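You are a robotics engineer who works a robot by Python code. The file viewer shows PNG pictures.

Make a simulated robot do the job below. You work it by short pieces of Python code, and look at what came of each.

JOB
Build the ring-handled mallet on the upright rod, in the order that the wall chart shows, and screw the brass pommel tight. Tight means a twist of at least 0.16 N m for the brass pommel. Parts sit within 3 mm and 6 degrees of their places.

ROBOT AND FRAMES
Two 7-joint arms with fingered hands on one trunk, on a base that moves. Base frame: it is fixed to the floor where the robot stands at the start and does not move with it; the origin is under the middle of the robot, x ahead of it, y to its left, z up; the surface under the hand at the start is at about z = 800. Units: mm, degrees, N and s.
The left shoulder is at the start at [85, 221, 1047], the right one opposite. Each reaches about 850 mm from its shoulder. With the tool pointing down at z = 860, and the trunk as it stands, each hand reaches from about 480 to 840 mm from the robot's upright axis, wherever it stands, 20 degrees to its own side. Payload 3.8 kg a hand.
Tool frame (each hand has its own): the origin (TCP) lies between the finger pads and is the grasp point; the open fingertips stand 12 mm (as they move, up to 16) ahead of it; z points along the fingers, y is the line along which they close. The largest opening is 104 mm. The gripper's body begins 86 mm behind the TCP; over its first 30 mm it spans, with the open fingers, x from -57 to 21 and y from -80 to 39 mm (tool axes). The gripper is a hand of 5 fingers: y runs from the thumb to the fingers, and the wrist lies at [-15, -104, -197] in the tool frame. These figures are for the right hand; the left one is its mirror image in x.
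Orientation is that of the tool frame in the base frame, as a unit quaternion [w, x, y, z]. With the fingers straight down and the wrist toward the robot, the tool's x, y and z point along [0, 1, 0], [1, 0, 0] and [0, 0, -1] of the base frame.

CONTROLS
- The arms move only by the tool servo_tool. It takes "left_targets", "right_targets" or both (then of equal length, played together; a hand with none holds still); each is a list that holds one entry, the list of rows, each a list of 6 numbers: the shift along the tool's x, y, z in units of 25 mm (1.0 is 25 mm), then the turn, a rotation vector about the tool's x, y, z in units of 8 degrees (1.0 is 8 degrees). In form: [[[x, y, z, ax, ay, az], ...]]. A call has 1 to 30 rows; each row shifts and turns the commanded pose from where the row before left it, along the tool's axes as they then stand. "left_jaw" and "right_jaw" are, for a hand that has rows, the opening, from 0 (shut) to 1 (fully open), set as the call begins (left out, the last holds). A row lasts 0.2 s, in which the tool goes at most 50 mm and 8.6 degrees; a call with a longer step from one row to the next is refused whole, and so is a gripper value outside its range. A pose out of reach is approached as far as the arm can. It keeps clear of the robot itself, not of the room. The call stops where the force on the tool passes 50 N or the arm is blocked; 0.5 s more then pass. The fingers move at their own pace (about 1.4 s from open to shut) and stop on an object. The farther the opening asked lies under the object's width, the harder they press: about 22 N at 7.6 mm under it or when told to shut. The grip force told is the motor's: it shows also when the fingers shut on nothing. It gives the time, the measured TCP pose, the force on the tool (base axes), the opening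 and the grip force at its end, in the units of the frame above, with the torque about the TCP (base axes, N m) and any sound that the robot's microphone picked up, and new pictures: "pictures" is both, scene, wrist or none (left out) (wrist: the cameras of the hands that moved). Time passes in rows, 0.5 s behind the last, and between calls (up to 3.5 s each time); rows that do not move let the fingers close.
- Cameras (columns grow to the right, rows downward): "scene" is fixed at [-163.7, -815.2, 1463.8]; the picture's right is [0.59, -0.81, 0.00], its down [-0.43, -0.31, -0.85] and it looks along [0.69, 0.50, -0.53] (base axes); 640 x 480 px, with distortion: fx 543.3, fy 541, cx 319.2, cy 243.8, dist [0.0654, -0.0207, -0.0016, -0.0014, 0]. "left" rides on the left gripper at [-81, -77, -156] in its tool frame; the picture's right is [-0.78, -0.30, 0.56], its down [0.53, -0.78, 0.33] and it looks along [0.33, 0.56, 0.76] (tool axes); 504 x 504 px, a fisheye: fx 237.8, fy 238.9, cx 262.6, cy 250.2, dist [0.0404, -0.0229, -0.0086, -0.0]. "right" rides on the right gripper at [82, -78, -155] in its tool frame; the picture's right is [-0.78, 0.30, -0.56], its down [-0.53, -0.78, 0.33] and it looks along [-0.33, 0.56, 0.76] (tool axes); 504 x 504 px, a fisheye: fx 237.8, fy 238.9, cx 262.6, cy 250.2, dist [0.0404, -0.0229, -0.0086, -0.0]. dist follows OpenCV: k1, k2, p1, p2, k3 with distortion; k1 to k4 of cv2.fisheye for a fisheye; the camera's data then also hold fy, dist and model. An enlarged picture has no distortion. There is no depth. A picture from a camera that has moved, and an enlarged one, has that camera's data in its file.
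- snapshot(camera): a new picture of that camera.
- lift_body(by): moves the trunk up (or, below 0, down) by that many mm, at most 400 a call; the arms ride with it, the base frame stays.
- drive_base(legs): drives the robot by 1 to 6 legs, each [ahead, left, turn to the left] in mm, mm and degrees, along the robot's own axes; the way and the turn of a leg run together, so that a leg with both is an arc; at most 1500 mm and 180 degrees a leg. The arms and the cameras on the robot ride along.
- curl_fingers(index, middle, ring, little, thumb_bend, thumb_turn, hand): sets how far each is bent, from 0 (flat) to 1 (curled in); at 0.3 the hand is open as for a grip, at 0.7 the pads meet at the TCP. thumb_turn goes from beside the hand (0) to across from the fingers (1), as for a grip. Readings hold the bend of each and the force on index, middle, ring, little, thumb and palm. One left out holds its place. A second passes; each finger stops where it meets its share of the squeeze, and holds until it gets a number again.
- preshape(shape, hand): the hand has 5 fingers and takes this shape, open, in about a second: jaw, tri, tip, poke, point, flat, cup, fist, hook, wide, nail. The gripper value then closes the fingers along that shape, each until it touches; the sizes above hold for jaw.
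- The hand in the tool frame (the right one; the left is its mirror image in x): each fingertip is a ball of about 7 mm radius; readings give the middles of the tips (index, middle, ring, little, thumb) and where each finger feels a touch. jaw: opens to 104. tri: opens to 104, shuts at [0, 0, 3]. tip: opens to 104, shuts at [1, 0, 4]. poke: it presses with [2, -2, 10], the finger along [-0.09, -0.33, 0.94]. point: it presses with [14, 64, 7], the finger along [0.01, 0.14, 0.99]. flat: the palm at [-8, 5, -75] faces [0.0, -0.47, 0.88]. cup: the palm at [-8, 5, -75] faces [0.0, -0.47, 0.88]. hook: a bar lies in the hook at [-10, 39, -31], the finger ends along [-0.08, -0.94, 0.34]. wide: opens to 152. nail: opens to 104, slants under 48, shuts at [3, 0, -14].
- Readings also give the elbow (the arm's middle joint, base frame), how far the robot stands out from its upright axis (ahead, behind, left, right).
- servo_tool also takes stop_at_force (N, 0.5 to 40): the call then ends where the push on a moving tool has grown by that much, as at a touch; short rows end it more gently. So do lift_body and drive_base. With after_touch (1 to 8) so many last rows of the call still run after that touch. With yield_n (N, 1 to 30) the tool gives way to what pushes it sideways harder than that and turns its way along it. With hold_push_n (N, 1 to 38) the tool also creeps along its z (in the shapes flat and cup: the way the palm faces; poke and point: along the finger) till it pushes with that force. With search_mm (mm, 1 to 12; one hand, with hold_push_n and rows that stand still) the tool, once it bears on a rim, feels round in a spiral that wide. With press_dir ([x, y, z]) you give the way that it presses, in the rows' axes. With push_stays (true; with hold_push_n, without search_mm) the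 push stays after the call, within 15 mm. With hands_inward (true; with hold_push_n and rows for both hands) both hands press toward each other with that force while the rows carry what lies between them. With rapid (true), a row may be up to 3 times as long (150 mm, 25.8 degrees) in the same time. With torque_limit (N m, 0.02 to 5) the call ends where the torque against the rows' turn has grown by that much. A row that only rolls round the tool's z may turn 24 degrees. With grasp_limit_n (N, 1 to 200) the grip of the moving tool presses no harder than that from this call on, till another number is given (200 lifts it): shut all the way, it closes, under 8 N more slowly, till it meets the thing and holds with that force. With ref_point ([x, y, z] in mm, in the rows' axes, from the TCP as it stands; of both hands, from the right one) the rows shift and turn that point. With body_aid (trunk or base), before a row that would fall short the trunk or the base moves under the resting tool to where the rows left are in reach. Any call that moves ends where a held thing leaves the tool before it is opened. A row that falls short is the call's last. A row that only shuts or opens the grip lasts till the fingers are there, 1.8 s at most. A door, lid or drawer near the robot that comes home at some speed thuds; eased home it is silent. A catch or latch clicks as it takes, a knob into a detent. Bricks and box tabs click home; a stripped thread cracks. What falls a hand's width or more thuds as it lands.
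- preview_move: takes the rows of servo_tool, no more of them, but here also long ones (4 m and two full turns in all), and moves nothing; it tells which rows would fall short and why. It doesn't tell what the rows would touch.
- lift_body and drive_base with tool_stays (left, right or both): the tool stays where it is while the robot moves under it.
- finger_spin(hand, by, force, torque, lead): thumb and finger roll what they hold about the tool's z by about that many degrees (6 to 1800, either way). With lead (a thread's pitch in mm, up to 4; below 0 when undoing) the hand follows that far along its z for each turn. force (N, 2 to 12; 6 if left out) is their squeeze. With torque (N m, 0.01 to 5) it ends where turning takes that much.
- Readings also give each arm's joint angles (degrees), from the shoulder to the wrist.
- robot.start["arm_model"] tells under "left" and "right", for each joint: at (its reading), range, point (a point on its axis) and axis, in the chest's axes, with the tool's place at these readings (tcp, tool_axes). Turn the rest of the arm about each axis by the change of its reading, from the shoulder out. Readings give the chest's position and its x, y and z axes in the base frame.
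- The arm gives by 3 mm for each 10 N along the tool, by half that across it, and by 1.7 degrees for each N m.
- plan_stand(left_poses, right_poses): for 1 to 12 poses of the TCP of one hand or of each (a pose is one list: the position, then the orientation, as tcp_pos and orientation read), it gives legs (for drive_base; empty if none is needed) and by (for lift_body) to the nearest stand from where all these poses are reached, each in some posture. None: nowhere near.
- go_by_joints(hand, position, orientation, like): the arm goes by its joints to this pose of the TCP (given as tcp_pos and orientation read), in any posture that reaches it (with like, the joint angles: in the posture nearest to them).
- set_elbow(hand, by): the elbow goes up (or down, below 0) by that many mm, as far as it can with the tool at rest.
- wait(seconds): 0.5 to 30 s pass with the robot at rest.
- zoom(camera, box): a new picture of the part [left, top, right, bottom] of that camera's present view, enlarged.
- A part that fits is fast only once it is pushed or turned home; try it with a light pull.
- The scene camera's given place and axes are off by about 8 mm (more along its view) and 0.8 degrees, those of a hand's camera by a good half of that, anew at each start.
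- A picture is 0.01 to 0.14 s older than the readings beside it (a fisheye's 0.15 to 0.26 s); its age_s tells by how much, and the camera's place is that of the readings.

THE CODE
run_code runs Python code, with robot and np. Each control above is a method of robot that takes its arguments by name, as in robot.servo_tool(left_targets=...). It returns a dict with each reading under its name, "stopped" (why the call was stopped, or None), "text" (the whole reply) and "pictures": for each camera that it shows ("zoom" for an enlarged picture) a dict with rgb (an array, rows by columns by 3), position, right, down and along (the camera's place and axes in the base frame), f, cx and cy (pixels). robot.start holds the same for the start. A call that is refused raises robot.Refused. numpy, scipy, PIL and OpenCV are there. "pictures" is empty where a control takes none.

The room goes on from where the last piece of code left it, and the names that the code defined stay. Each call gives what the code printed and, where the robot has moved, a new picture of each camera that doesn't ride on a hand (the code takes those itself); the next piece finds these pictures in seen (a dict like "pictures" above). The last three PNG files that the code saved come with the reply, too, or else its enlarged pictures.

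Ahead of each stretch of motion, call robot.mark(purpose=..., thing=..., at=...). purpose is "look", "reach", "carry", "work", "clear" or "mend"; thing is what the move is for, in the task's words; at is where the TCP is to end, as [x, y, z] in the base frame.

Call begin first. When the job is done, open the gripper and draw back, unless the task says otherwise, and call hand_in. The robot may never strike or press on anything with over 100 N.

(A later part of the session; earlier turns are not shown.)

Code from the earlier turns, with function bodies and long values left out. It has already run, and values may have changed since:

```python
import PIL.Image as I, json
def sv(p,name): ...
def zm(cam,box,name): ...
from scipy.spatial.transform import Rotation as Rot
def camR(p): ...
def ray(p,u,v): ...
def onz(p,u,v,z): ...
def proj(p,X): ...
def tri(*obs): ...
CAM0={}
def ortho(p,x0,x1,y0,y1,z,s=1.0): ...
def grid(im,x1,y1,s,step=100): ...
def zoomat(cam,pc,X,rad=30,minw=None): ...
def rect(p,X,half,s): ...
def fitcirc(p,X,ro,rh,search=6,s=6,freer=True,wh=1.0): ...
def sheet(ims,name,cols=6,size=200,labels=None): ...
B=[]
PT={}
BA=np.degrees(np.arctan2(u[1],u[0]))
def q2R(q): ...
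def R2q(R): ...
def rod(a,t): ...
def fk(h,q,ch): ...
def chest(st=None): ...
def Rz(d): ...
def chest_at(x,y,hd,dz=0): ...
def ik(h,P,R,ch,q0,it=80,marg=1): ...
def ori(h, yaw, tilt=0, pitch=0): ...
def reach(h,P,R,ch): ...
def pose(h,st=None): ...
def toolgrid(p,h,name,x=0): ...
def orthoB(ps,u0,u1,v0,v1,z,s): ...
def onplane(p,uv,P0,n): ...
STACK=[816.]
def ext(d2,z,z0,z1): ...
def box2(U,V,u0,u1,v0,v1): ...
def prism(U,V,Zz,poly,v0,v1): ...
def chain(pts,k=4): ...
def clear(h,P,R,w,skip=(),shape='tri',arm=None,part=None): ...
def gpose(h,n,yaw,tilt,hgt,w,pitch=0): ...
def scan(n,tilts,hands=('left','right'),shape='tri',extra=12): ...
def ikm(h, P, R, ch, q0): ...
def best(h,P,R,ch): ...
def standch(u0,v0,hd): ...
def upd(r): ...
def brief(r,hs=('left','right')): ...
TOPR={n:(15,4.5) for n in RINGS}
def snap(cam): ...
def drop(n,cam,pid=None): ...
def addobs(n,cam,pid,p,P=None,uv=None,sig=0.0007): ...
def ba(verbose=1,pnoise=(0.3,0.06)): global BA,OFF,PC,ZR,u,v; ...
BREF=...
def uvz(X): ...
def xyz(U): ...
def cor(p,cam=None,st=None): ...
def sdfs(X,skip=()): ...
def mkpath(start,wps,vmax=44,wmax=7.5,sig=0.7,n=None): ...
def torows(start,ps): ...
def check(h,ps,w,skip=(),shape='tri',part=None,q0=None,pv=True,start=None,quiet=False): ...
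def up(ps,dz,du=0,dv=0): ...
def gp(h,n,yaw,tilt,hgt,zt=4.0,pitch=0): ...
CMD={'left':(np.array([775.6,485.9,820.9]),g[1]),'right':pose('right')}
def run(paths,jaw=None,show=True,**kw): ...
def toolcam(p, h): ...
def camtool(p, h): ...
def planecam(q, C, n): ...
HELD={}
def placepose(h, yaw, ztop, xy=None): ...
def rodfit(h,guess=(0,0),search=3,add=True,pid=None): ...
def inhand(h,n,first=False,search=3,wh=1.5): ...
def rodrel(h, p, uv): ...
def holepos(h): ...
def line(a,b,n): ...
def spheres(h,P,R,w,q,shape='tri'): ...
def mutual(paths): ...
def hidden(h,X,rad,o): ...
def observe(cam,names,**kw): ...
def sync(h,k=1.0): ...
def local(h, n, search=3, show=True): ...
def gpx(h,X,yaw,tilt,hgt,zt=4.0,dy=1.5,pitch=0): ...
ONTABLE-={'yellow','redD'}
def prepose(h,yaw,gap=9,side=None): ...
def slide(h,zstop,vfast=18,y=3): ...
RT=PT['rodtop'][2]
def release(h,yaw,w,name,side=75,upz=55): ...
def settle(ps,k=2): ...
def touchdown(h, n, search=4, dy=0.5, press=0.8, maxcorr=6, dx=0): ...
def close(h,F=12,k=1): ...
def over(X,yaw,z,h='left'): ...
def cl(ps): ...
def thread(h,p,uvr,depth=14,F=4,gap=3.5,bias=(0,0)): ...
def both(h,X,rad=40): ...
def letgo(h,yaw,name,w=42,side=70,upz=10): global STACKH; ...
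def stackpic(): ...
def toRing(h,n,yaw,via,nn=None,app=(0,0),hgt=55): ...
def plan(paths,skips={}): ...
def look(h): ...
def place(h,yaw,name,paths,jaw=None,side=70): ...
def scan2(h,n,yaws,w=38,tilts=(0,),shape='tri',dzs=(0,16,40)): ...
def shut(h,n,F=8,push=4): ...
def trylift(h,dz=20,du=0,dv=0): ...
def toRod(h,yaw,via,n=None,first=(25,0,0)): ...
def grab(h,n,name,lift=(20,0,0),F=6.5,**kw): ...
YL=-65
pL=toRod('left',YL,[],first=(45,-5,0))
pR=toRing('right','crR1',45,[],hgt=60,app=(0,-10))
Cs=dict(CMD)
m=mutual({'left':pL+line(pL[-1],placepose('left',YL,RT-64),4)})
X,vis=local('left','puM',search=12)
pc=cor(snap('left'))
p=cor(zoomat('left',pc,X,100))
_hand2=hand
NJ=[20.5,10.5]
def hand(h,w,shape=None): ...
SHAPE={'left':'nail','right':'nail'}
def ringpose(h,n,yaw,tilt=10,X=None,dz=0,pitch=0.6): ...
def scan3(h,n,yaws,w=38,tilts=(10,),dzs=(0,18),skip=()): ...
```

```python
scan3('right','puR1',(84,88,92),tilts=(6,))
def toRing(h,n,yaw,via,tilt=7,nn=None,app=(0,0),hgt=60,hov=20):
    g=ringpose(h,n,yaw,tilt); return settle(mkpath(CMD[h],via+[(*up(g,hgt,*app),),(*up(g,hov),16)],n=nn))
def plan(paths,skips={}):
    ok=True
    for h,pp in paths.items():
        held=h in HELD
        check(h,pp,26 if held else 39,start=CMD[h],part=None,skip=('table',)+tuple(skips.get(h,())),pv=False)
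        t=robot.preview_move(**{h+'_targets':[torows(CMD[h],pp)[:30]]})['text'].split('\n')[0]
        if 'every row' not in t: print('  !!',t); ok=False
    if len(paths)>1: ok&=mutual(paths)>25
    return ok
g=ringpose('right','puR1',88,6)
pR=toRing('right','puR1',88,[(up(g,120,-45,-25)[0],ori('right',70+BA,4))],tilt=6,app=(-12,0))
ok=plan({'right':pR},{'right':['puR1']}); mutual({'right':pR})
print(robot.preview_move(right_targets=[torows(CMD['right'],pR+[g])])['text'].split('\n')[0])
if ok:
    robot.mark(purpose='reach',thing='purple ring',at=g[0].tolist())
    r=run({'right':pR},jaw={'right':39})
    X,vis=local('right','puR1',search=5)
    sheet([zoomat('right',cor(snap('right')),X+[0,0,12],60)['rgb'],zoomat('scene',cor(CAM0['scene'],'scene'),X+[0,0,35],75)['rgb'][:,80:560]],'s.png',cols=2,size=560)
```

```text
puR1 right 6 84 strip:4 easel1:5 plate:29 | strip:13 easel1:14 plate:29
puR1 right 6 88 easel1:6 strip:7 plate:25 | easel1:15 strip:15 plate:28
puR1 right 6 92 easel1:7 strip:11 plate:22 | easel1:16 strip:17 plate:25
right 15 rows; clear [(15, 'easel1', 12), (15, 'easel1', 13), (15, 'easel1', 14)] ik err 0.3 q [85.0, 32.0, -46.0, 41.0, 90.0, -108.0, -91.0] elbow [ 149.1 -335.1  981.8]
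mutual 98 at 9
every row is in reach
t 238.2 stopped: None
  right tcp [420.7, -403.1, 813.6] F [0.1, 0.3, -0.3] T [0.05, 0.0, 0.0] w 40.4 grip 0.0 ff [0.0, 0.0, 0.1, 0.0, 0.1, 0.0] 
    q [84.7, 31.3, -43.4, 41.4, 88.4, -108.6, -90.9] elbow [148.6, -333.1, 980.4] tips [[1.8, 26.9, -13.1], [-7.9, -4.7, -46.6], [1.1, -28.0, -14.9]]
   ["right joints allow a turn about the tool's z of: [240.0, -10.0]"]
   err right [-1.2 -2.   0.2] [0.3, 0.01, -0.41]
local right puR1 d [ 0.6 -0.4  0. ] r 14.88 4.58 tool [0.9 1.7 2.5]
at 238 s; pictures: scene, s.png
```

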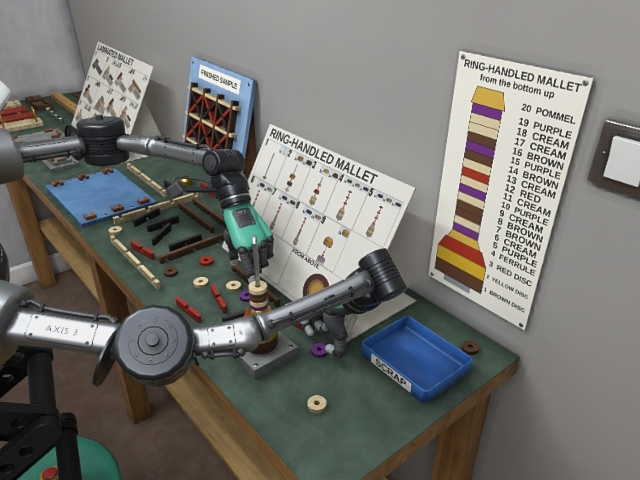

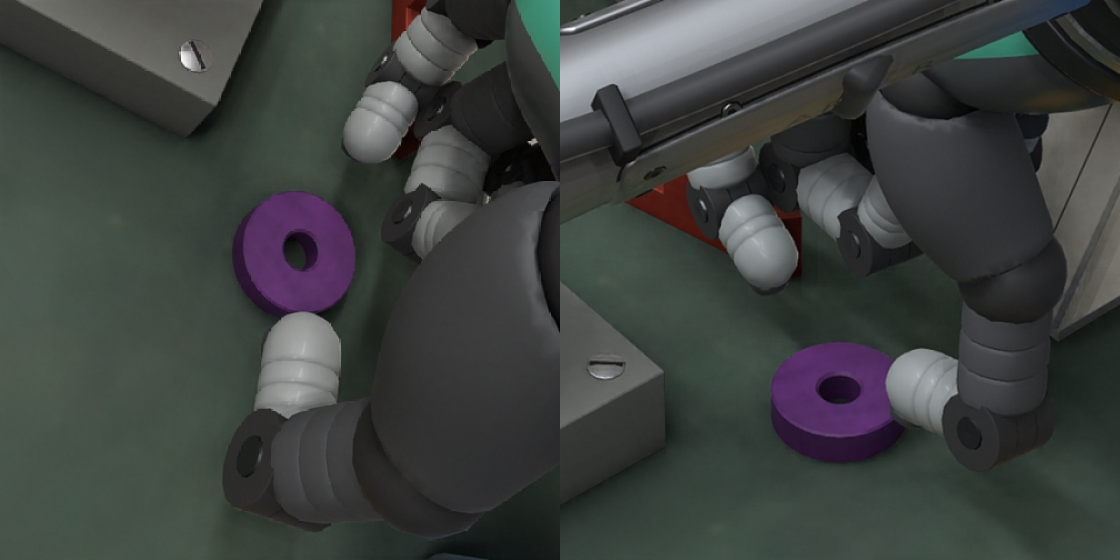

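```python
def hand(h,w,shape=None):
    shape=SHAPE[h] if shape in (None,'tri') else shape
    if shape!='nail' or w>60: return _hand2(h,w,'tip' if shape=='nail' else shape)
    Hs=_hand2(h,w,'tip'); y=w/2+7
    new=np.r_[chain([(12,20,-80,11),(8,y+25,-44,9),(4,y+15,-22,7.8),(2,y,-14,7)]),chain([(5,-30,-90,16),(4,-y-20,-54,12),(2,-y-25,-20.5,8.7),(2,-y,-14,7.3)])]
    if h=='left': new[:,0]*=-1
    return np.r_[new,Hs[26:]]
def touchN(h,n,search=4,dy=0.0,zc=807.3,press=1.3,dx=0,maxcorr=6):
    pcc=cor(snap(h)); ro,rh=TOPR[n]; p=zoomat(h,pcc,PT[n],ro+search+8); s=1 if h=='right' else -1
    X,r1,r2,vis=fitcirc(cor(p),PT[n],ro,rh,search=search,wh=1.5); P,R=camtool(p,h)
    want=np.array([s*(1.8+dx)+NB[h][0],-0.7-dy+NB[h][1],-14.0]); d=X-(P+R@want)
    z=(P[2]+pose(h)[0][2])/2; d[2]=zc-press-(z+(R@want)[2])
    print('seen',X-PT[n],'r %.2f %.2f'%(r1,r2),'move',d)
    if np.hypot(*d[:2])>maxcorr or abs(r2-rh)>0.4: I.fromarray(vis).save('s.png'); raise RuntimeError('check')
    c=CMD[h]; e=(c[0]+d,c[1]); m=(c[0]+d*[1,1,0.3],c[1])
    r=run({h:settle(mkpath(c,[(*m,10),(*e,6.5)],sig=0.4),1)}); PT[n][:2]=X[:2]; return r
NB={'left':(0,-0.3),'right':(0,1.0)}
def shutN(h,n,F=6,push=3):
    r=run({h:[CMD[h]]*6},jaw={h:0},grasp_limit_n=F,hold_push_n=push)
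    if r[h+'_gripper_force']<0.8*F: r=run({h:[CMD[h]]*2})
    vis=inhand(h,n,first=True); HELD[h]['z0']=(HELD[h]['z0']+pose(h)[0][2])/2; ONTABLE.discard(n); return vis
r=touchN('right','puR1')
if sum(r['right_finger forces'])<2.5: r=run({'right':[CMD['right']]*2},hold_push_n=3.5)
v0=shutN('right','puR1')
robot.mark(purpose='carry',thing='purple ring',at=[360,-321,985])
v1=trylift('right',22,-5)
sheet([v0,v1,zoomat('scene',cor(CAM0['scene'],'scene'),PT['puR1']+[0,0,25],45)['rgb'][40:440,120:520]],'s.png',cols=3,size=430)
```

```text
seen [ 0.6 -0.4  0. ] r 14.88 4.57 move [ -0.4   1.4 -21.2]
t 239.7 stopped: None
  right tcp [421.3, -401.1, 793.2] F [-0.4, 0.1, 2.0] T [0.01, 0.01, -0.05] w 40.5 grip 0.0 ff [1.5, 0.1, 0.1, 0.1, 0.0, 0.0] 
    q [82.7, 31.1, -43.4, 41.3, 87.9, -106.9, -92.1] elbow [145.7, -328.1, 971.6] tips [[1.3, 25.8, -14.2], [-7.9, -4.7, -46.6], [1.1, -28.0, -14.9]]
   ["right joints allow a turn about the tool's z of: [240.0, -10.0]"]
   err right [-0.2 -1.5  1.1] [0.3, 0.01, -0.41]
t 240.6 stopped: None
  right tcp [421.4, -401.0, 793.2] F [-1.0, 0.4, 2.8] T [0.11, -0.04, 0.02] w 40.2 grip 0.0 ff [2.9, 0.0, 0.0, 0.0, 0.0, 0.0] 
    q [82.8, 31.0, -43.4, 41.0, 87.9, -106.9, -92.3] elbow [148.0, -332.8, 972.3] tips [[1.4, 26.4, -13.6], [-7.9, -4.7, -46.6], [1.1, -28.0, -14.9]]
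   ["right joints allow a turn about the tool's z of: [240.0, -10.0]"]
   err right [-0.1 -1.4  1.1] [0.39, -0.12, -0.41]
t 242.4 stopped: None
  right tcp [419.9, -402.9, 792.0] F [1.0, -0.6, 3.6] T [0.06, 0.0, 0.02] w 25.1 grip 5.7 ff [8.7, 0.1, 0.1, 0.1, 8.0, 0.0] 
    q [82.8, 31.1, -43.4, 40.9, 87.8, -106.9, -92.4] elbow [148.0, -332.8, 972.3] tips [[2.9, 19.2, -13.5], [-7.6, -4.3, -54.3], [2.2, -21.2, -14.9]]
   ["right joints allow a turn about the tool's z of: [240.0, -10.0]"]
   err right [-1.5 -1.9 -1.2] [-0.1, 0.13, -0.11]
in hand right puR1 C [3.15, -0.12, -18.59] moved [0.62, -0.66, 0.07] r 14.87 4.52
t 243.6 stopped: None
  right tcp [415.4, -401.0, 813.9] F [0.3, -0.4, -0.1] T [0.0, -0.03, 0.01] w 24.2 grip 2.4 ff [3.6, 0.0, 0.1, 0.0, 3.6, 0.0] 
    q [82.7, 32.9, -42.1, 45.3, 88.8, -108.8, -89.2] elbow [140.3, -340.7, 976.6] tips [[2.1, 19.4, -12.8], [-8.0, -3.6, -54.7], [1.6, -22.8, -15.1]]
   ["right joints allow a turn about the tool's z of: [250.0, -20.0]"]
   err right [ 0.3  0.7 -0.1] [-0.02, -0.11, -0.0]
in hand right puR1 C [3.08, -0.67, -18.29] moved [-0.03, -0.55, 0.0] r 14.83 4.51
width 25.1 -> 24.2
at 244 s; pictures: scene, s.png
```

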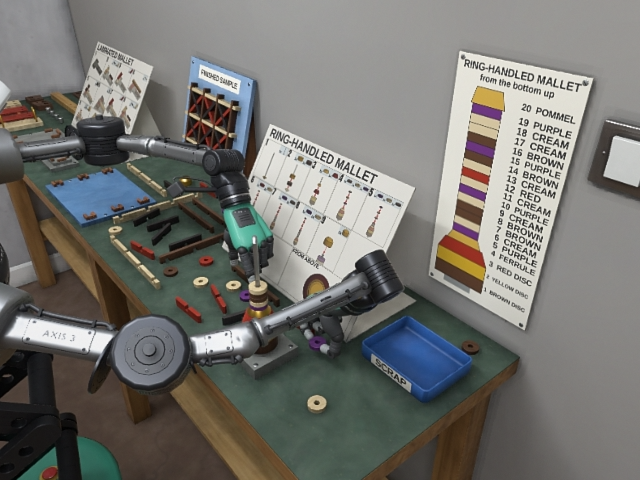

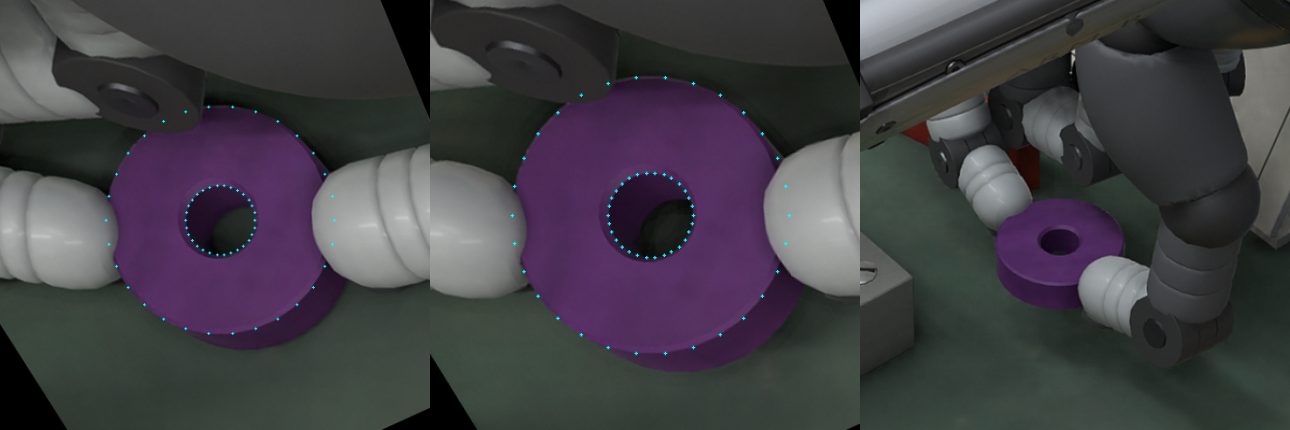

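```python
sync('right',0.7); YR=35
pR=toRod('right',YR,[(xyz([470,-300,960]),ori('right',60+BA,6))],first=(35,-15,0)); plan({'right':pR})
m=mutual({'right':pR+line(pR[-1],placepose('right',YR,RT-54),4)})
r=run({'right':pR})
p,uvr,ims=look('right'); sheet(ims+[zoomat('scene',cor(CAM0['scene'],'scene'),PT['rodtop']+[0,0,15],45)['rgb'][:,80:560]],'s.png',cols=3,size=430)
```

```text
right 15 rows; clear [(18, 'rod', 12), (18, 'rod', 13), (18, 'rod', 14)] ik err 0.0 q [84.0, 53.0, -28.0, 95.0, 94.0, -101.0, -10.0] elbow [  47.1 -381.9 1008.8]
mutual 86 at 18
t 246.8 stopped: None
  right tcp [367.5, -338.3, 1042.9] F [-0.1, 0.7, -0.5] T [0.02, 0.02, -0.03] w 25.9 grip 2.6 ff [3.7, 0.0, 0.0, 0.1, 3.7, 0.1] 
    q [87.7, 55.4, -32.7, 94.5, 96.7, -98.8, -10.0] elbow [37.3, -384.2, 1020.2] tips [[3.6, 19.4, -14.1], [-8.0, -3.6, -54.7], [1.0, -22.0, -15.0]]
   ["right joints allow a turn about the tool's z of: [170.0, -60.0]"]
   err right [0.9 0.5 0.6] [-0.22, 0.15, 0.41]
in hand right puR1 C [2.58, -0.56, -18.34] moved [-0.51, 0.11, -0.05] r 14.80 4.52
rod seen [-0.6 -1.   0. ]
at 247 s; pictures: scene, s.png
```

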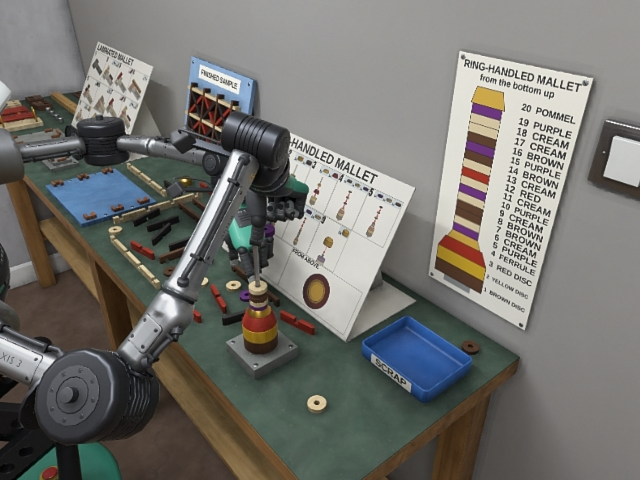

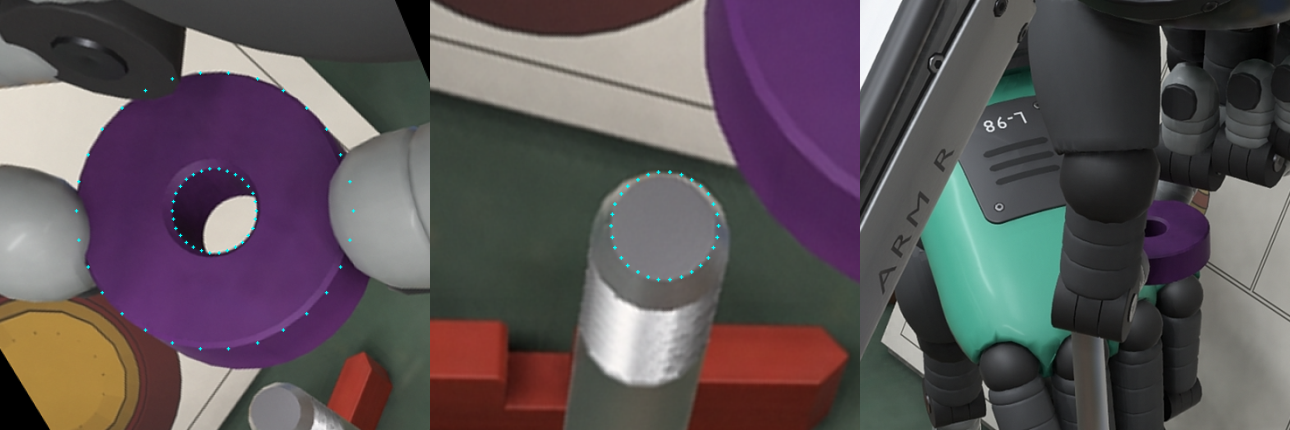

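```python
r,ok=thread('right',p,uvr,depth=56,F=5)
ims=[zoomat('scene',cor(CAM0['scene'],'scene'),PT['rodtop']-[0,0,25],65)['rgb'][:,80:560],zoomat('right',cor(snap('right')),PT['rodtop']-[0,0,45],45)['rgb']]
if ok>45:
    letgo('right',YR,'purple ring',w=40); ims.append(stackpic())
sheet(ims,'s.png',cols=3,size=430)
scan3('left','crB',range(-125,-70,6),w=36,tilts=(0,6))
```

```text
rod [ 359.2 -322.1 1044.1] move [-6.1 16.3 -4.3]
t 250.9 stopped: None
  right tcp [359.9, -321.9, 977.8] F [1.0, 0.4, 0.1] T [-0.02, 0.01, 0.01] w 25.1 grip 2.9 ff [3.3, 0.0, 0.0, 0.0, 3.3, 0.0] 
    q [75.0, 61.4, -31.0, 104.5, 96.7, -89.5, -10.0] elbow [3.8, -385.2, 991.7] tips [[1.3, 19.0, -13.6], [-8.0, -2.7, -52.6], [1.6, -21.7, -14.7]]
   ["right joints allow a turn about the tool's z of: [190.0, -110.0]"]
   err right [-0.6  0.5 -0.8] [-0.22, 0.15, 0.41]
hole top [ 359.5 -321.9  996.5] bottom under tip by 56.4
letgo None [0.3, -1.0, -0.5] []
crB left 0 -125 strip:-5 puM:8 easel1:21 | strip:8 puM:16 easel1:30
crB left 0 -119 strip:-1 puM:5 easel1:29 | strip:9 puM:15 easel1:37
crB left 0 -113 puM:1 strip:4 easel1:27 | strip:12 puM:14 easel1:35
crB left 0 -107 puM:-1 strip:7 easel1:25 | puM:13 strip:15 easel1:34
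crB left 0 -101 puM:-3 strip:7 easel1:24 | puM:12 strip:19 easel1:33
crB left 0 -95 puM:-4 strip:6 easel1:23 | puM:11 strip:23 easel1:32
crB left 0 -89 puM:-5 strip:6 crA:21 | puM:11 strip:24 crA:29
crB left 0 -83 puM:-5 strip:7 crA:16 | puM:11 strip:22 crA:25
crB left 0 -77 puM:-4 strip:7 crA:11 | puM:12 strip:19 crA:22
crB left 0 -71 puM:-3 strip:7 crA:7 | puM:12 strip:17 crA:19
crB left 6 -125 strip:-6 easel1:6 puM:8 | strip:7 easel1:15 puM:16
crB left 6 -119 strip:-2 puM:4 easel1:12 | strip:9 puM:15 easel1:21
crB left 6 -113 puM:1 strip:2 easel1:19 | strip:11 puM:14 easel1:28
crB left 6 -107 puM:-2 strip:2 easel1:21 | puM:13 strip:15 easel1:30
crB left 6 -101 puM:-4 strip:3 easel1:20 | puM:12 strip:18 easel1:29
crB left 6 -95 puM:-4 strip:3 easel1:19 | puM:11 strip:20 easel1:27
crB left 6 -89 puM:-4 strip:3 easel1:17 | puM:11 strip:21 easel1:25
crB left 6 -83 puM:-4 strip:3 easel1:15 | puM:11 strip:20 easel1:24
crB left 6 -77 puM:-4 strip:3 crA:12 | puM:12 strip:19 crA:22
crB left 6 -71 puM:-3 strip:3 crA:7 | puM:12 strip:17 crA:20
at 253 s; pictures: scene, s.png
```

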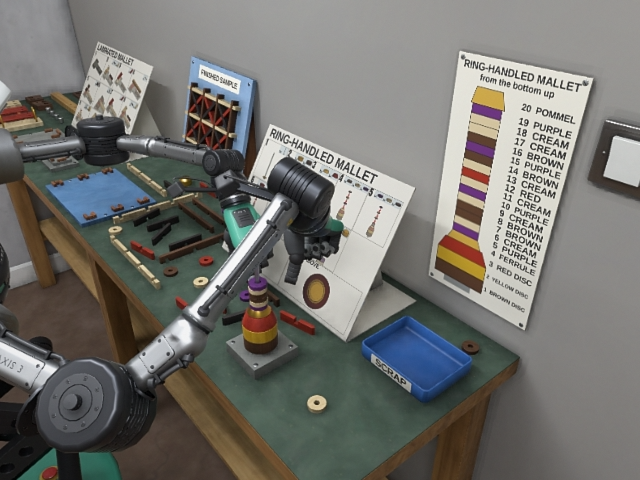

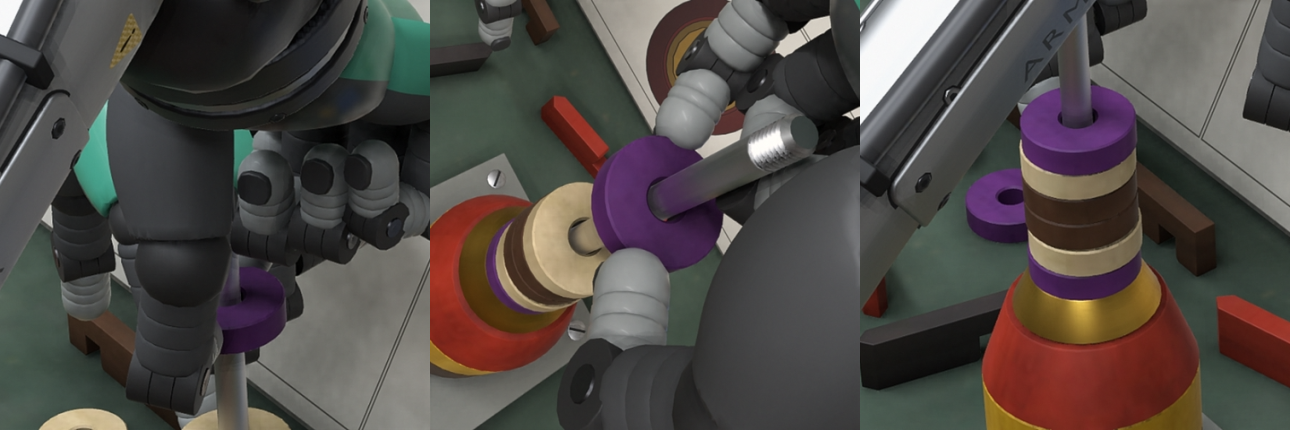

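```python
sync('left',0.7); sync('right',0.7)
g=ringpose('left','crB',-110,3)
pL=[CMD['left']]+settle(mkpath(CMD['left'],[(*up(g,45,-3),),(*up(g,19),14)]))
pR=toRing('right','crR1',45,[],tilt=6,app=(0,-10))
ok=plan({'left':pL,'right':pR},{'left':['crB'],'right':['crR1']})
robot.mark(purpose='reach',thing='cream ring',at=g[0].tolist())
r=run({'left':pL,'right':pR},jaw={'left':37})
X,vis=local('left','crB',search=5); X2,vis=local('left','puM',search=5); print(uvz(X),uvz(X2))
sheet([zoomat('left',cor(snap('left')),X+[0,0,8],75)['rgb'],zoomat('scene',cor(CAM0['scene'],'scene'),X+[0,0,25],75)['rgb'][:,80:560]],'s.png',cols=2,size=560)
```

```text
left 9 rows; clear [(12, 'puM', 6), (12, 'puM', 7), (12, 'puM', 8)] ik err 0.2 q [95.0, 25.0, -83.0, 81.0, 108.0, -66.0, -45.0] elbow [ 491.3  246.  1005.4]
right 11 rows; clear [(60, 'rod', 0), (64, 'stack', 1), (66, 'plate', 8)] ik err 0.3 q [60.0, 64.0, -33.0, 77.0, 102.0, -84.0, -55.0] elbow [ -26.3 -378.4  966. ]
mutual 138 at 0
t 255.7 stopped: None
  left tcp [474.9, -149.4, 811.1] F [0.3, -0.5, -0.3] T [-0.02, 0.01, -0.01] w 37.6 grip 0.1 ff [0.1, 0.1, 0.1, 0.0, 0.0, 0.0] 
    q [94.3, 24.7, -81.5, 80.9, 106.8, -66.9, -44.9] elbow [489.2, 248.8, 1003.1] tips [[-1.5, 25.4, -14.2], [8.6, -4.2, -48.6], [-1.3, -25.9, -14.6]]
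  right tcp [321.4, -468.6, 814.2] F [0.0, 0.0, 0.2] T [-0.02, 0.0, 0.02] w 40.7 grip 0.1 ff [0.1, 0.0, 0.0, 0.0, 0.1, 0.1] 
    q [58.7, 63.5, -30.9, 77.0, 100.9, -84.6, -54.4] elbow [-24.5, -375.4, 963.2] tips [[1.4, 26.7, -12.9], [-8.2, -4.4, -46.9], [0.9, -28.2, -14.8]]
   ["left joints allow a turn about the tool's z of: [70.0, -210.0]", "right joints allow a turn about the tool's z of: [230.0, -50.0]"]
   err left [-0.4 -1.8 -1.3] [-0.21, 0.01, -0.23]
   err right [1.1 0.3 0.8] [-0.08, 0.17, 0.03]
local left crB d [0.6 1.1 0. ] r 14.89 4.56 tool [-1.3 -2.4  1.7]
local left puM d [2.2 3.  0. ] r 14.78 4.46 tool [17.1 39.   0.4]
[494.3 -24.6 810.2] [497.2 -69.7 810.2]
at 256 s; pictures: scene, s.png
```

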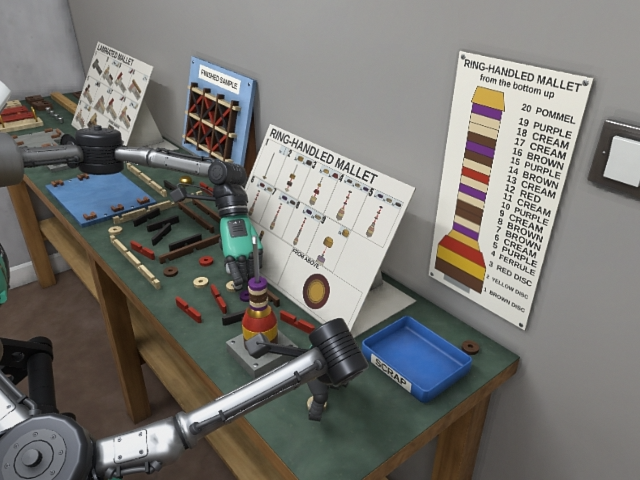

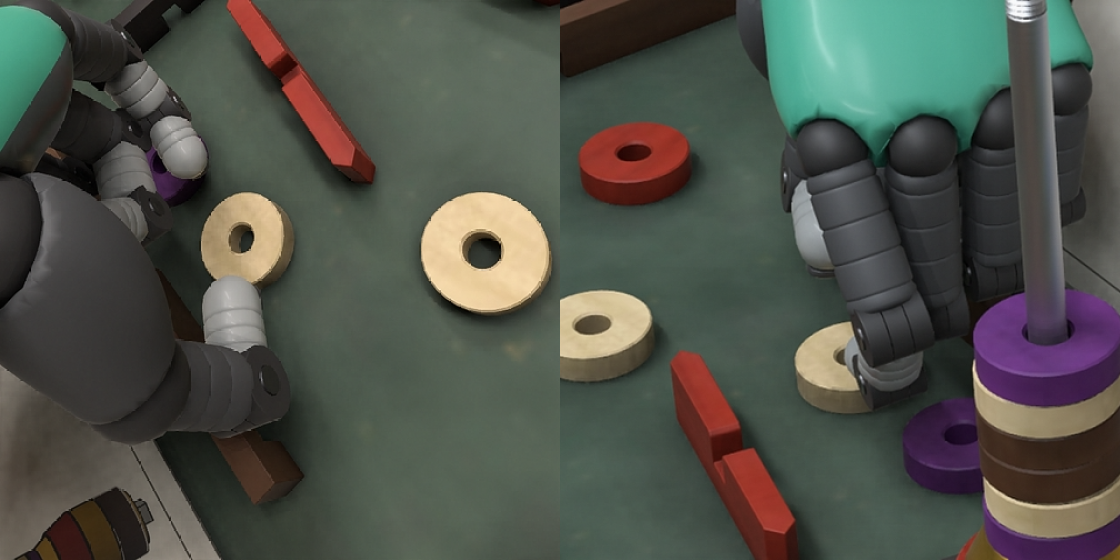

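```python
r=touchN('left','crB',dy=0.5)
X2,vis=local('scene','puM') if False else (None,None)
sheet([zoomat('left',cor(snap('left')),PT['crB']+[0,0,0],75)['rgb'],zoomat('scene',cor(CAM0['scene'],'scene'),PT['crB']+[0,0,10],55)['rgb'][:,80:560]],'s.png',cols=2,size=560)
```

```text
seen [0.6 1.1 0. ] r 14.90 4.56 move [  0.4   1.  -19.6]
t 257.1 stopped: None
  left tcp [474.2, -146.7, 793.3] F [-0.3, -0.1, 2.0] T [-0.03, 0.04, 0.02] w 38.1 grip 0.1 ff [1.8, 0.0, 0.0, 0.1, 0.0, 0.1] 
    q [93.2, 24.9, -83.2, 80.8, 106.7, -64.9, -46.1] elbow [489.2, 245.6, 995.5] tips [[-1.5, 25.4, -14.2], [9.6, -3.4, -47.9], [-0.9, -26.9, -15.8]]
   ["left joints allow a turn about the tool's z of: [70.0, -210.0]"]
   err left [-1.4 -0.1  0.4] [-0.21, 0.01, -0.23]
at 257 s; pictures: scene, s.png
```

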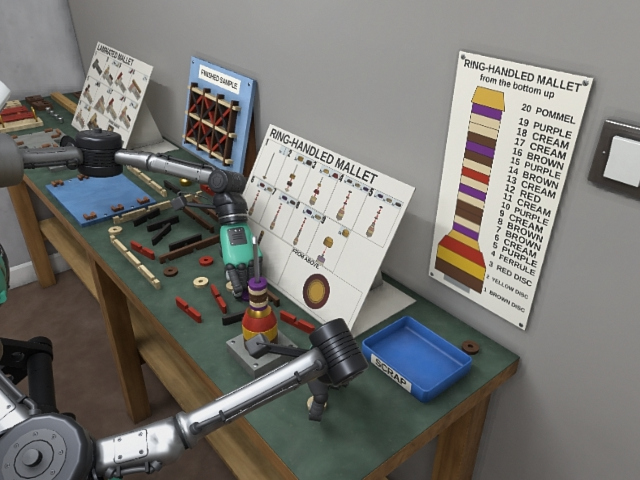

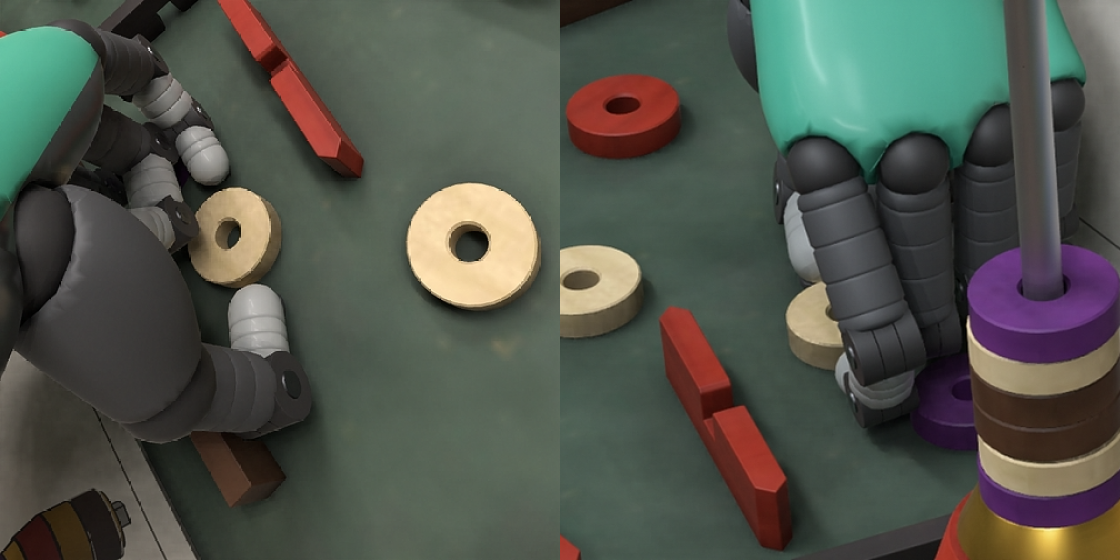

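```python
c=CMD['left']; e=(c[0],c[1]@Rot.from_euler('x',-1.5,degrees=True).as_matrix())
r=run({'left':[e,e]},hold_push_n=3.5)
v0=shutN('left','crB')
robot.mark(purpose='carry',thing='cream ring',at=[360,-321,985])
v1=trylift('left',22,-3)
sheet([v0,v1,zoomat('scene',cor(CAM0['scene'],'scene'),PT['crB']+[0,0,20],55)['rgb'][:,80:560]],'s.png',cols=3,size=430)
```

```text
t 257.7 stopped: None
  left tcp [474.4, -146.9, 793.5] F [-0.5, 0.0, 2.5] T [-0.06, 0.03, 0.01] w 36.6 grip 0.1 ff [2.3, 0.0, 0.1, 0.0, 0.1, 0.0] 
    q [92.5, 25.4, -82.5, 80.9, 107.3, -64.4, -47.1] elbow [489.1, 248.8, 990.4] tips [[-2.2, 24.7, -13.9], [9.6, -3.4, -47.9], [-0.9, -26.9, -15.8]]
   ["left joints allow a turn about the tool's z of: [70.0, -220.0]"]
   err left [-1.2 -0.3  0.6] [-0.22, -0.21, -0.37]
t 259.6 stopped: None
  left tcp [475.8, -146.0, 792.9] F [0.9, 0.9, 4.0] T [0.06, -0.01, 0.0] w 24.9 grip 5.9 ff [7.7, 0.0, 0.0, 0.0, 8.7, 0.1] 
    q [92.5, 25.5, -82.6, 81.0, 107.1, -64.4, -47.0] elbow [492.7, 250.5, 994.4] tips [[-2.0, 18.8, -14.2], [8.5, -2.3, -57.1], [-2.2, -20.7, -14.9]]
   ["left joints allow a turn about the tool's z of: [70.0, -220.0]"]
   err left [ 1.4  0.9 -0.6] [0.33, -0.1, -0.01]
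in hand left crB C [-1.09, -1.75, -16.88] moved [0.14, -1.22, -0.02] r 14.92 4.57
t 261.1 stopped: None
  left tcp [474.1, -146.1, 812.8] F [0.9, 0.5, -0.9] T [-0.01, 0.03, 0.01] w 24.8 grip 6.0 ff [6.3, 0.0, 0.0, 0.0, 6.2, 0.1] 
    q [94.0, 26.0, -81.4, 82.6, 107.4, -65.9, -44.9] elbow [490.7, 250.6, 999.2] tips [[-2.0, 18.8, -14.2], [9.3, -2.3, -59.1], [-2.2, -20.7, -14.9]]
   ["left joints allow a turn about the tool's z of: [80.0, -220.0]"]
   err left [ 1.2 -0.8 -2.1] [-0.08, 0.14, 0.0]
in hand left crB C [-1.06, -1.89, -17.1] moved [0.04, -0.15, -0.0] r 14.88 4.54
width 24.9 -> 24.8
at 261 s; pictures: scene, s.png
```

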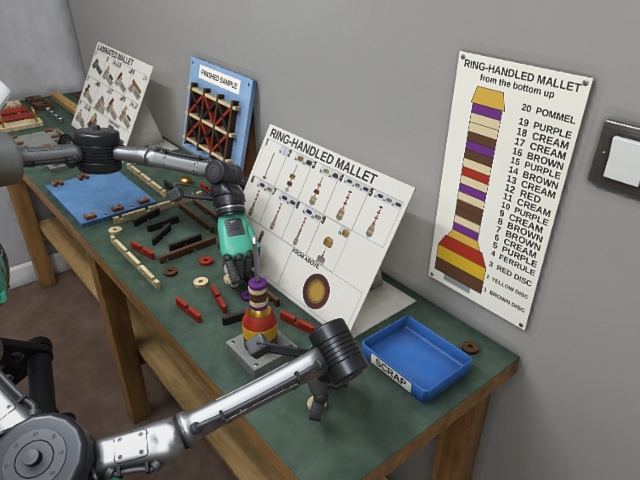

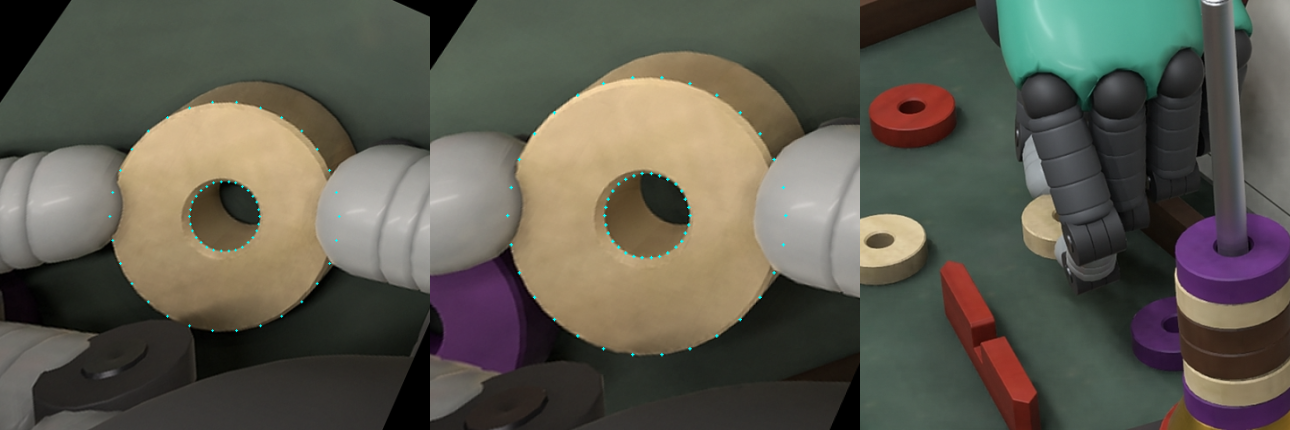

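```python
def place(h,yaw,name,paths,jaw=None,side=65,dmax=56):
    depth=min(dmax,RT-STACK[0]-0.8)
    robot.mark(purpose='carry',thing=name,at=placepose(h,yaw,RT-depth+8)[0].tolist())
    r=run(paths,jaw=jaw)
    if r['stopped']: raise RuntimeError(r['stopped'])
    C0=HELD[h]['C'].copy(); p,uvr,ims=look(h); X=onz(cor(p),*uvr,RT)
    if np.linalg.norm(HELD[h]['C']-C0)>1.6 or np.linalg.norm(X[:2]-PT['rodtop'][:2])>3.6:
        sheet(ims,'s.png',cols=2,size=450); globals().update(p=p,uvr=uvr); raise RuntimeError('look first')
    r,ok=thread(h,p,uvr,depth=depth,F=5)
    if ok<min(depth-6,20): sheet(ims+both(h,PT['rodtop']),'s.png',cols=4,size=330); raise RuntimeError('stopped early')
    letgo(h,yaw,name,side=side,w=40); return ims
sync('left',0.7); YL=-65
pL=toRod('left',YL,[],first=(45,-8,0)); ok=plan({'left':pL})
m=mutual({'left':pL+line(pL[-1],placepose('left',YL,RT-50),4)})
if ok and m>25:
    ims=place('left',YL,'cream ring',{'left':pL}); ims.append(stackpic()); sheet(ims,'s.png',cols=3,size=400)
scan3('left','red',range(-75,-14,10),tilts=(6,))
```

```text
left 14 rows; clear [(17, 'rod', 11), (17, 'rod', 12), (17, 'rod', 13)] ik err 0.3 q [126.0, -7.0, -84.0, 61.0, 96.0, -67.0, 22.0] elbow [ 406.3  107.5 1155.9]
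mutual 103 at 17
t 264.2 stopped: None
  left tcp [379.4, -319.3, 1044.5] F [0.1, -0.2, 0.1] T [-0.01, 0.0, -0.02] w 24.7 grip 6.0 ff [6.1, 0.0, 0.0, 0.1, 6.0, 0.1] 
    q [128.7, -6.9, -87.0, 60.2, 100.3, -64.9, 21.4] elbow [403.0, 111.2, 1163.6] tips [[-2.0, 18.8, -14.2], [9.3, -2.3, -59.1], [-2.2, -20.7, -14.9]]
   ["left joints allow a turn about the tool's z of: [40.0, -50.0]"]
   err left [1.8 0.4 0.8] [-0.05, 0.28, 0.13]
in hand left crB C [-0.91, -1.87, -17.1] moved [0.14, 0.02, -0.01] r 14.83 4.51
rod seen [2.3 0.1 0. ]
rod [ 361.9 -321.  1044.4] move [-19.   -2.3  -4.8]
t 268.2 stopped: None
  left tcp [360.0, -322.9, 979.3] F [1.3, -0.1, 0.7] T [0.03, 0.04, -0.02] w 24.7 grip 5.9 ff [6.2, 0.6, 0.1, 0.0, 6.1, 0.0] 
    q [124.9, -5.5, -91.9, 69.5, 95.1, -58.2, 29.4] elbow [414.5, 112.4, 1145.7] tips [[-2.0, 18.8, -14.2], [9.3, -2.3, -59.1], [-2.2, -20.7, -14.9]]
   ["left joints allow a turn about the tool's z of: [60.0, -50.0]"]
   err left [ 1.4 -0.9 -0.2] [-0.05, 0.28, 0.13]
hole top [ 359.  -320.6  996.1] bottom under tip by 56.8
letgo None [1.0, 0.5, 0.0] []
red left 6 -75 strip:-1 easel1:9 crA:41 | strip:9 easel1:18 crA:46
red left 6 -65 strip:2 easel1:9 brL:43 | strip:11 easel1:17 brL:48
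red left 6 -55 strip:6 easel1:10 brL:35 | strip:13 easel1:18 brL:41
red left 6 -45 strip:12 easel1:12 brL:26 | strip:17 easel1:21 brL:33
red left 6 -35 strip:12 easel1:16 brL:18 | strip:23 easel1:25 brL:27
red left 6 -25 strip:8 brL:12 easel1:20 | brL:22 strip:23 easel1:28
red left 6 -15 strip:6 brL:7 easel1:17 | brL:20 strip:21 easel1:26
at 270 s; pictures: scene, s.png
```

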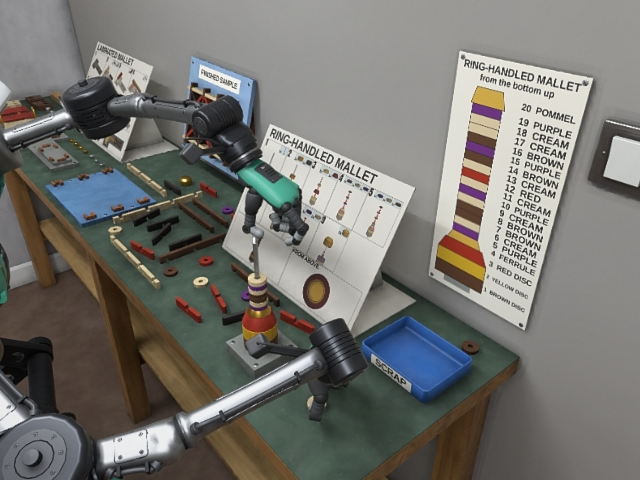

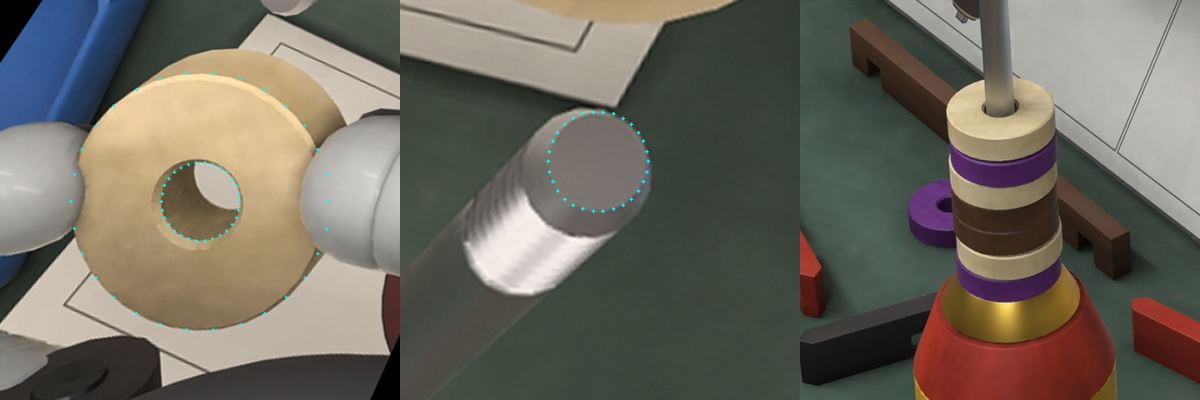

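```python
_rp=ringpose
def ringpose(h,n,yaw,tilt=5,X=None,dz=0,pitch=-1.2): return _rp(h,n,yaw,tilt,X,dz,pitch)
def grabN(h,n,name,lift=(20,0,0),**kw):
    robot.mark(purpose='reach',thing=name,at=[float(PT[n][0]),float(PT[n][1]),793.])
    r=touchN(h,n,press=1.5,**kw)
    if sum(r[h+'_finger forces'])>10 or r[h+'_tcp_pos'][2]>796.5: raise RuntimeError('tips stand on something')
    if sum(r[h+'_finger forces'])<1.5: r=run({h:[CMD[h]]*2},hold_push_n=3.5,show=False); print('pushed',r[h+'_tcp_pos'],r[h+'_finger forces'])
    v0=shutN(h,n); C0=HELD[h]['C'].copy()
    robot.mark(purpose='carry',thing=name,at=[float(PT['rodtop'][0]),float(PT['rodtop'][1]),float(max(RT-65,STACK[0]-9))])
    v1=trylift(h,*lift)
    if np.linalg.norm((HELD[h]['C']-C0)[:2])>1.0: sheet([v0,v1],'s.png',cols=2,size=450); raise RuntimeError('shifted')
    return v1
sync('left',0.7)
pL=toRing('left','red',-40,[(xyz([470,-20,930]),ori('left',-50+BA,5))],tilt=5,app=(-8,-10))
ok=plan({'left':pL},{'left':['red']})
if ok:
    robot.mark(purpose='reach',thing='red ring',at=ringpose('left','red',-40)[0].tolist())
    r=run({'left':pL})
    v1=grabN('left','red','red ring',lift=(22,-2,0))
    sync('left',0.7); YL=-55
    pL=toRod('left',YL,[],first=(40,-10,-10)); ok=plan({'left':pL})
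    if ok:
        ims=place('left',YL,'red ring',{'left':pL}); sheet([v1]+ims+[stackpic()],'s.png',cols=4,size=330)
```

```text
left 14 rows; clear [(19, 'strip', 11), (19, 'strip', 12), (19, 'strip', 13)] ik err 0.3 q [117.0, 54.0, -111.0, 123.0, 61.0, -48.0, 58.0] elbow [ 476.9  394.5 1079.8]
t 273.4 stopped: None
  left tcp [510.9, -34.5, 813.8] F [-0.9, 0.2, -0.1] T [0.01, -0.02, -0.02] w 41.0 grip 0.0 ff [0.0, 0.0, 0.0, 0.0, 0.1, 0.0] 
    q [117.9, 53.7, -111.5, 122.9, 61.3, -47.9, 57.9] elbow [474.8, 393.3, 1084.9] tips [[-1.1, 27.7, -13.6], [9.4, -4.8, -46.9], [-1.3, -27.9, -14.7]]
   ["left joints allow a turn about the tool's z of: [200.0, -130.0]"]
   err left [ 1.2 -1.2  0.4] [0.41, -0.02, 0.17]
seen [ 0.7 -0.2  0. ] r 14.82 4.56 move [  0.3   0.8 -21.9]
t 275.1 stopped: None
  left tcp [508.9, -32.1, 792.5] F [0.9, -0.1, 6.7] T [0.15, 0.09, -0.03] w 41.1 grip 0.0 ff [0.0, 0.0, 0.0, 0.0, 6.0, 0.0] 
    q [115.0, 53.4, -112.2, 122.4, 57.4, -46.7, 59.4] elbow [480.4, 388.9, 1074.7] tips [[-1.1, 27.7, -13.6], [9.4, -4.8, -46.9], [-1.0, -28.2, -15.2]]
   ["left joints allow a turn about the tool's z of: [20.0, -130.0]"]
   err left [-1.1  0.4  1. ] [0.37, 0.08, -0.05]
t 277.0 stopped: None
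  left tcp [508.2, -31.6, 792.5] F [-0.4, 0.8, 0.9] T [0.06, -0.02, 0.03] w 24.0 grip 6.0 ff [7.5, 0.0, 0.0, 0.1, 8.3, 0.1] 
    q [114.9, 53.5, -112.1, 122.6, 57.3, -46.9, 59.6] elbow [478.1, 389.6, 1073.7] tips [[-1.8, 18.6, -12.6], [8.9, -4.1, -55.4], [-1.4, -21.3, -14.4]]
   ["left joints allow a turn about the tool's z of: [200.0, -130.0]"]
   err left [-1.8  0.9  1. ] [0.49, 0.13, 0.2]
in hand left red C [-1.47, -2.11, -16.51] moved [-0.75, -2.69, 0.02] r 14.91 4.57
t 278.4 stopped: None
  left tcp [505.3, -32.1, 813.4] F [0.4, 0.3, 0.5] T [-0.01, -0.01, 0.02] w 23.9 grip 5.9 ff [7.2, 0.0, 0.0, 0.1, 7.2, 0.0] 
    q [116.9, 54.4, -110.5, 123.8, 60.7, -48.7, 58.0] elbow [476.3, 395.9, 1081.0] tips [[-1.8, 18.6, -12.6], [9.2, -2.8, -59.7], [-1.4, -21.3, -14.4]]
   ["left joints allow a turn about the tool's z of: [200.0, -130.0]"]
   err left [-1.  -1.  -1.1] [-0.11, -0.04, 0.0]
in hand left red C [-1.93, -2.37, -17.07] moved [-0.41, -0.27, 0.03] r 14.83 4.53
width 24.0 -> 23.9
left 15 rows; clear [(17, 'rod', 12), (17, 'rod', 13), (17, 'rod', 14)] ik err 0.1 q [130.0, -6.0, -89.0, 65.0, 96.0, -65.0, 36.0] elbow [ 404.4  116.1 1172.8]
t 281.6 stopped: None
  left tcp [380.5, -315.5, 1047.0] F [0.0, -0.3, 0.9] T [-0.02, 0.0, 0.04] w 23.8 grip 6.6 ff [6.9, 0.1, 0.0, 0.0, 6.9, 0.0] 
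    q [130.0, -5.0, -88.5, 65.4, 95.9, -64.6, 36.5] elbow [405.7, 116.7, 1176.1] tips [[-1.8, 18.6, -12.6], [9.2, -2.8, -59.7], [-1.4, -21.3, -14.4]]
   ["left joints allow a turn about the tool's z of: [60.0, -50.0]"]
   err left [3.  1.4 3.3] [-0.5, 0.06, 0.36]
in hand left red C [-1.7, -2.23, -17.08] moved [0.23, 0.13, -0.02] r 14.85 4.54
rod seen [-0.9 -0.2  0. ]
rod [ 358.5 -321.3 1044.6] move [-18.6  -7.8  -7.5]
t 285.8 stopped: None
  left tcp [359.5, -324.5, 979.2] F [-0.4, 0.4, 0.4] T [0.01, 0.01, -0.01] w 23.5 grip 5.8 ff [7.0, 0.0, 0.1, 0.1, 7.0, 0.0] 
    q [125.9, -5.5, -93.8, 72.0, 90.2, -58.2, 44.2] elbow [413.7, 112.1, 1151.3] tips [[-1.8, 18.6, -12.6], [9.2, -2.8, -59.7], [-1.4, -21.3, -14.4]]
   ["left joints allow a turn about the tool's z of: [70.0, -50.0]"]
   err left [0.6 0.3 2.5] [-0.51, 0.06, 0.24]
hole top [ 358.5 -322.   996.4] bottom under tip by 56.5
letgo None [-0.1, -0.5, -1.7] []
at 288 s; pictures: scene, s.png
```

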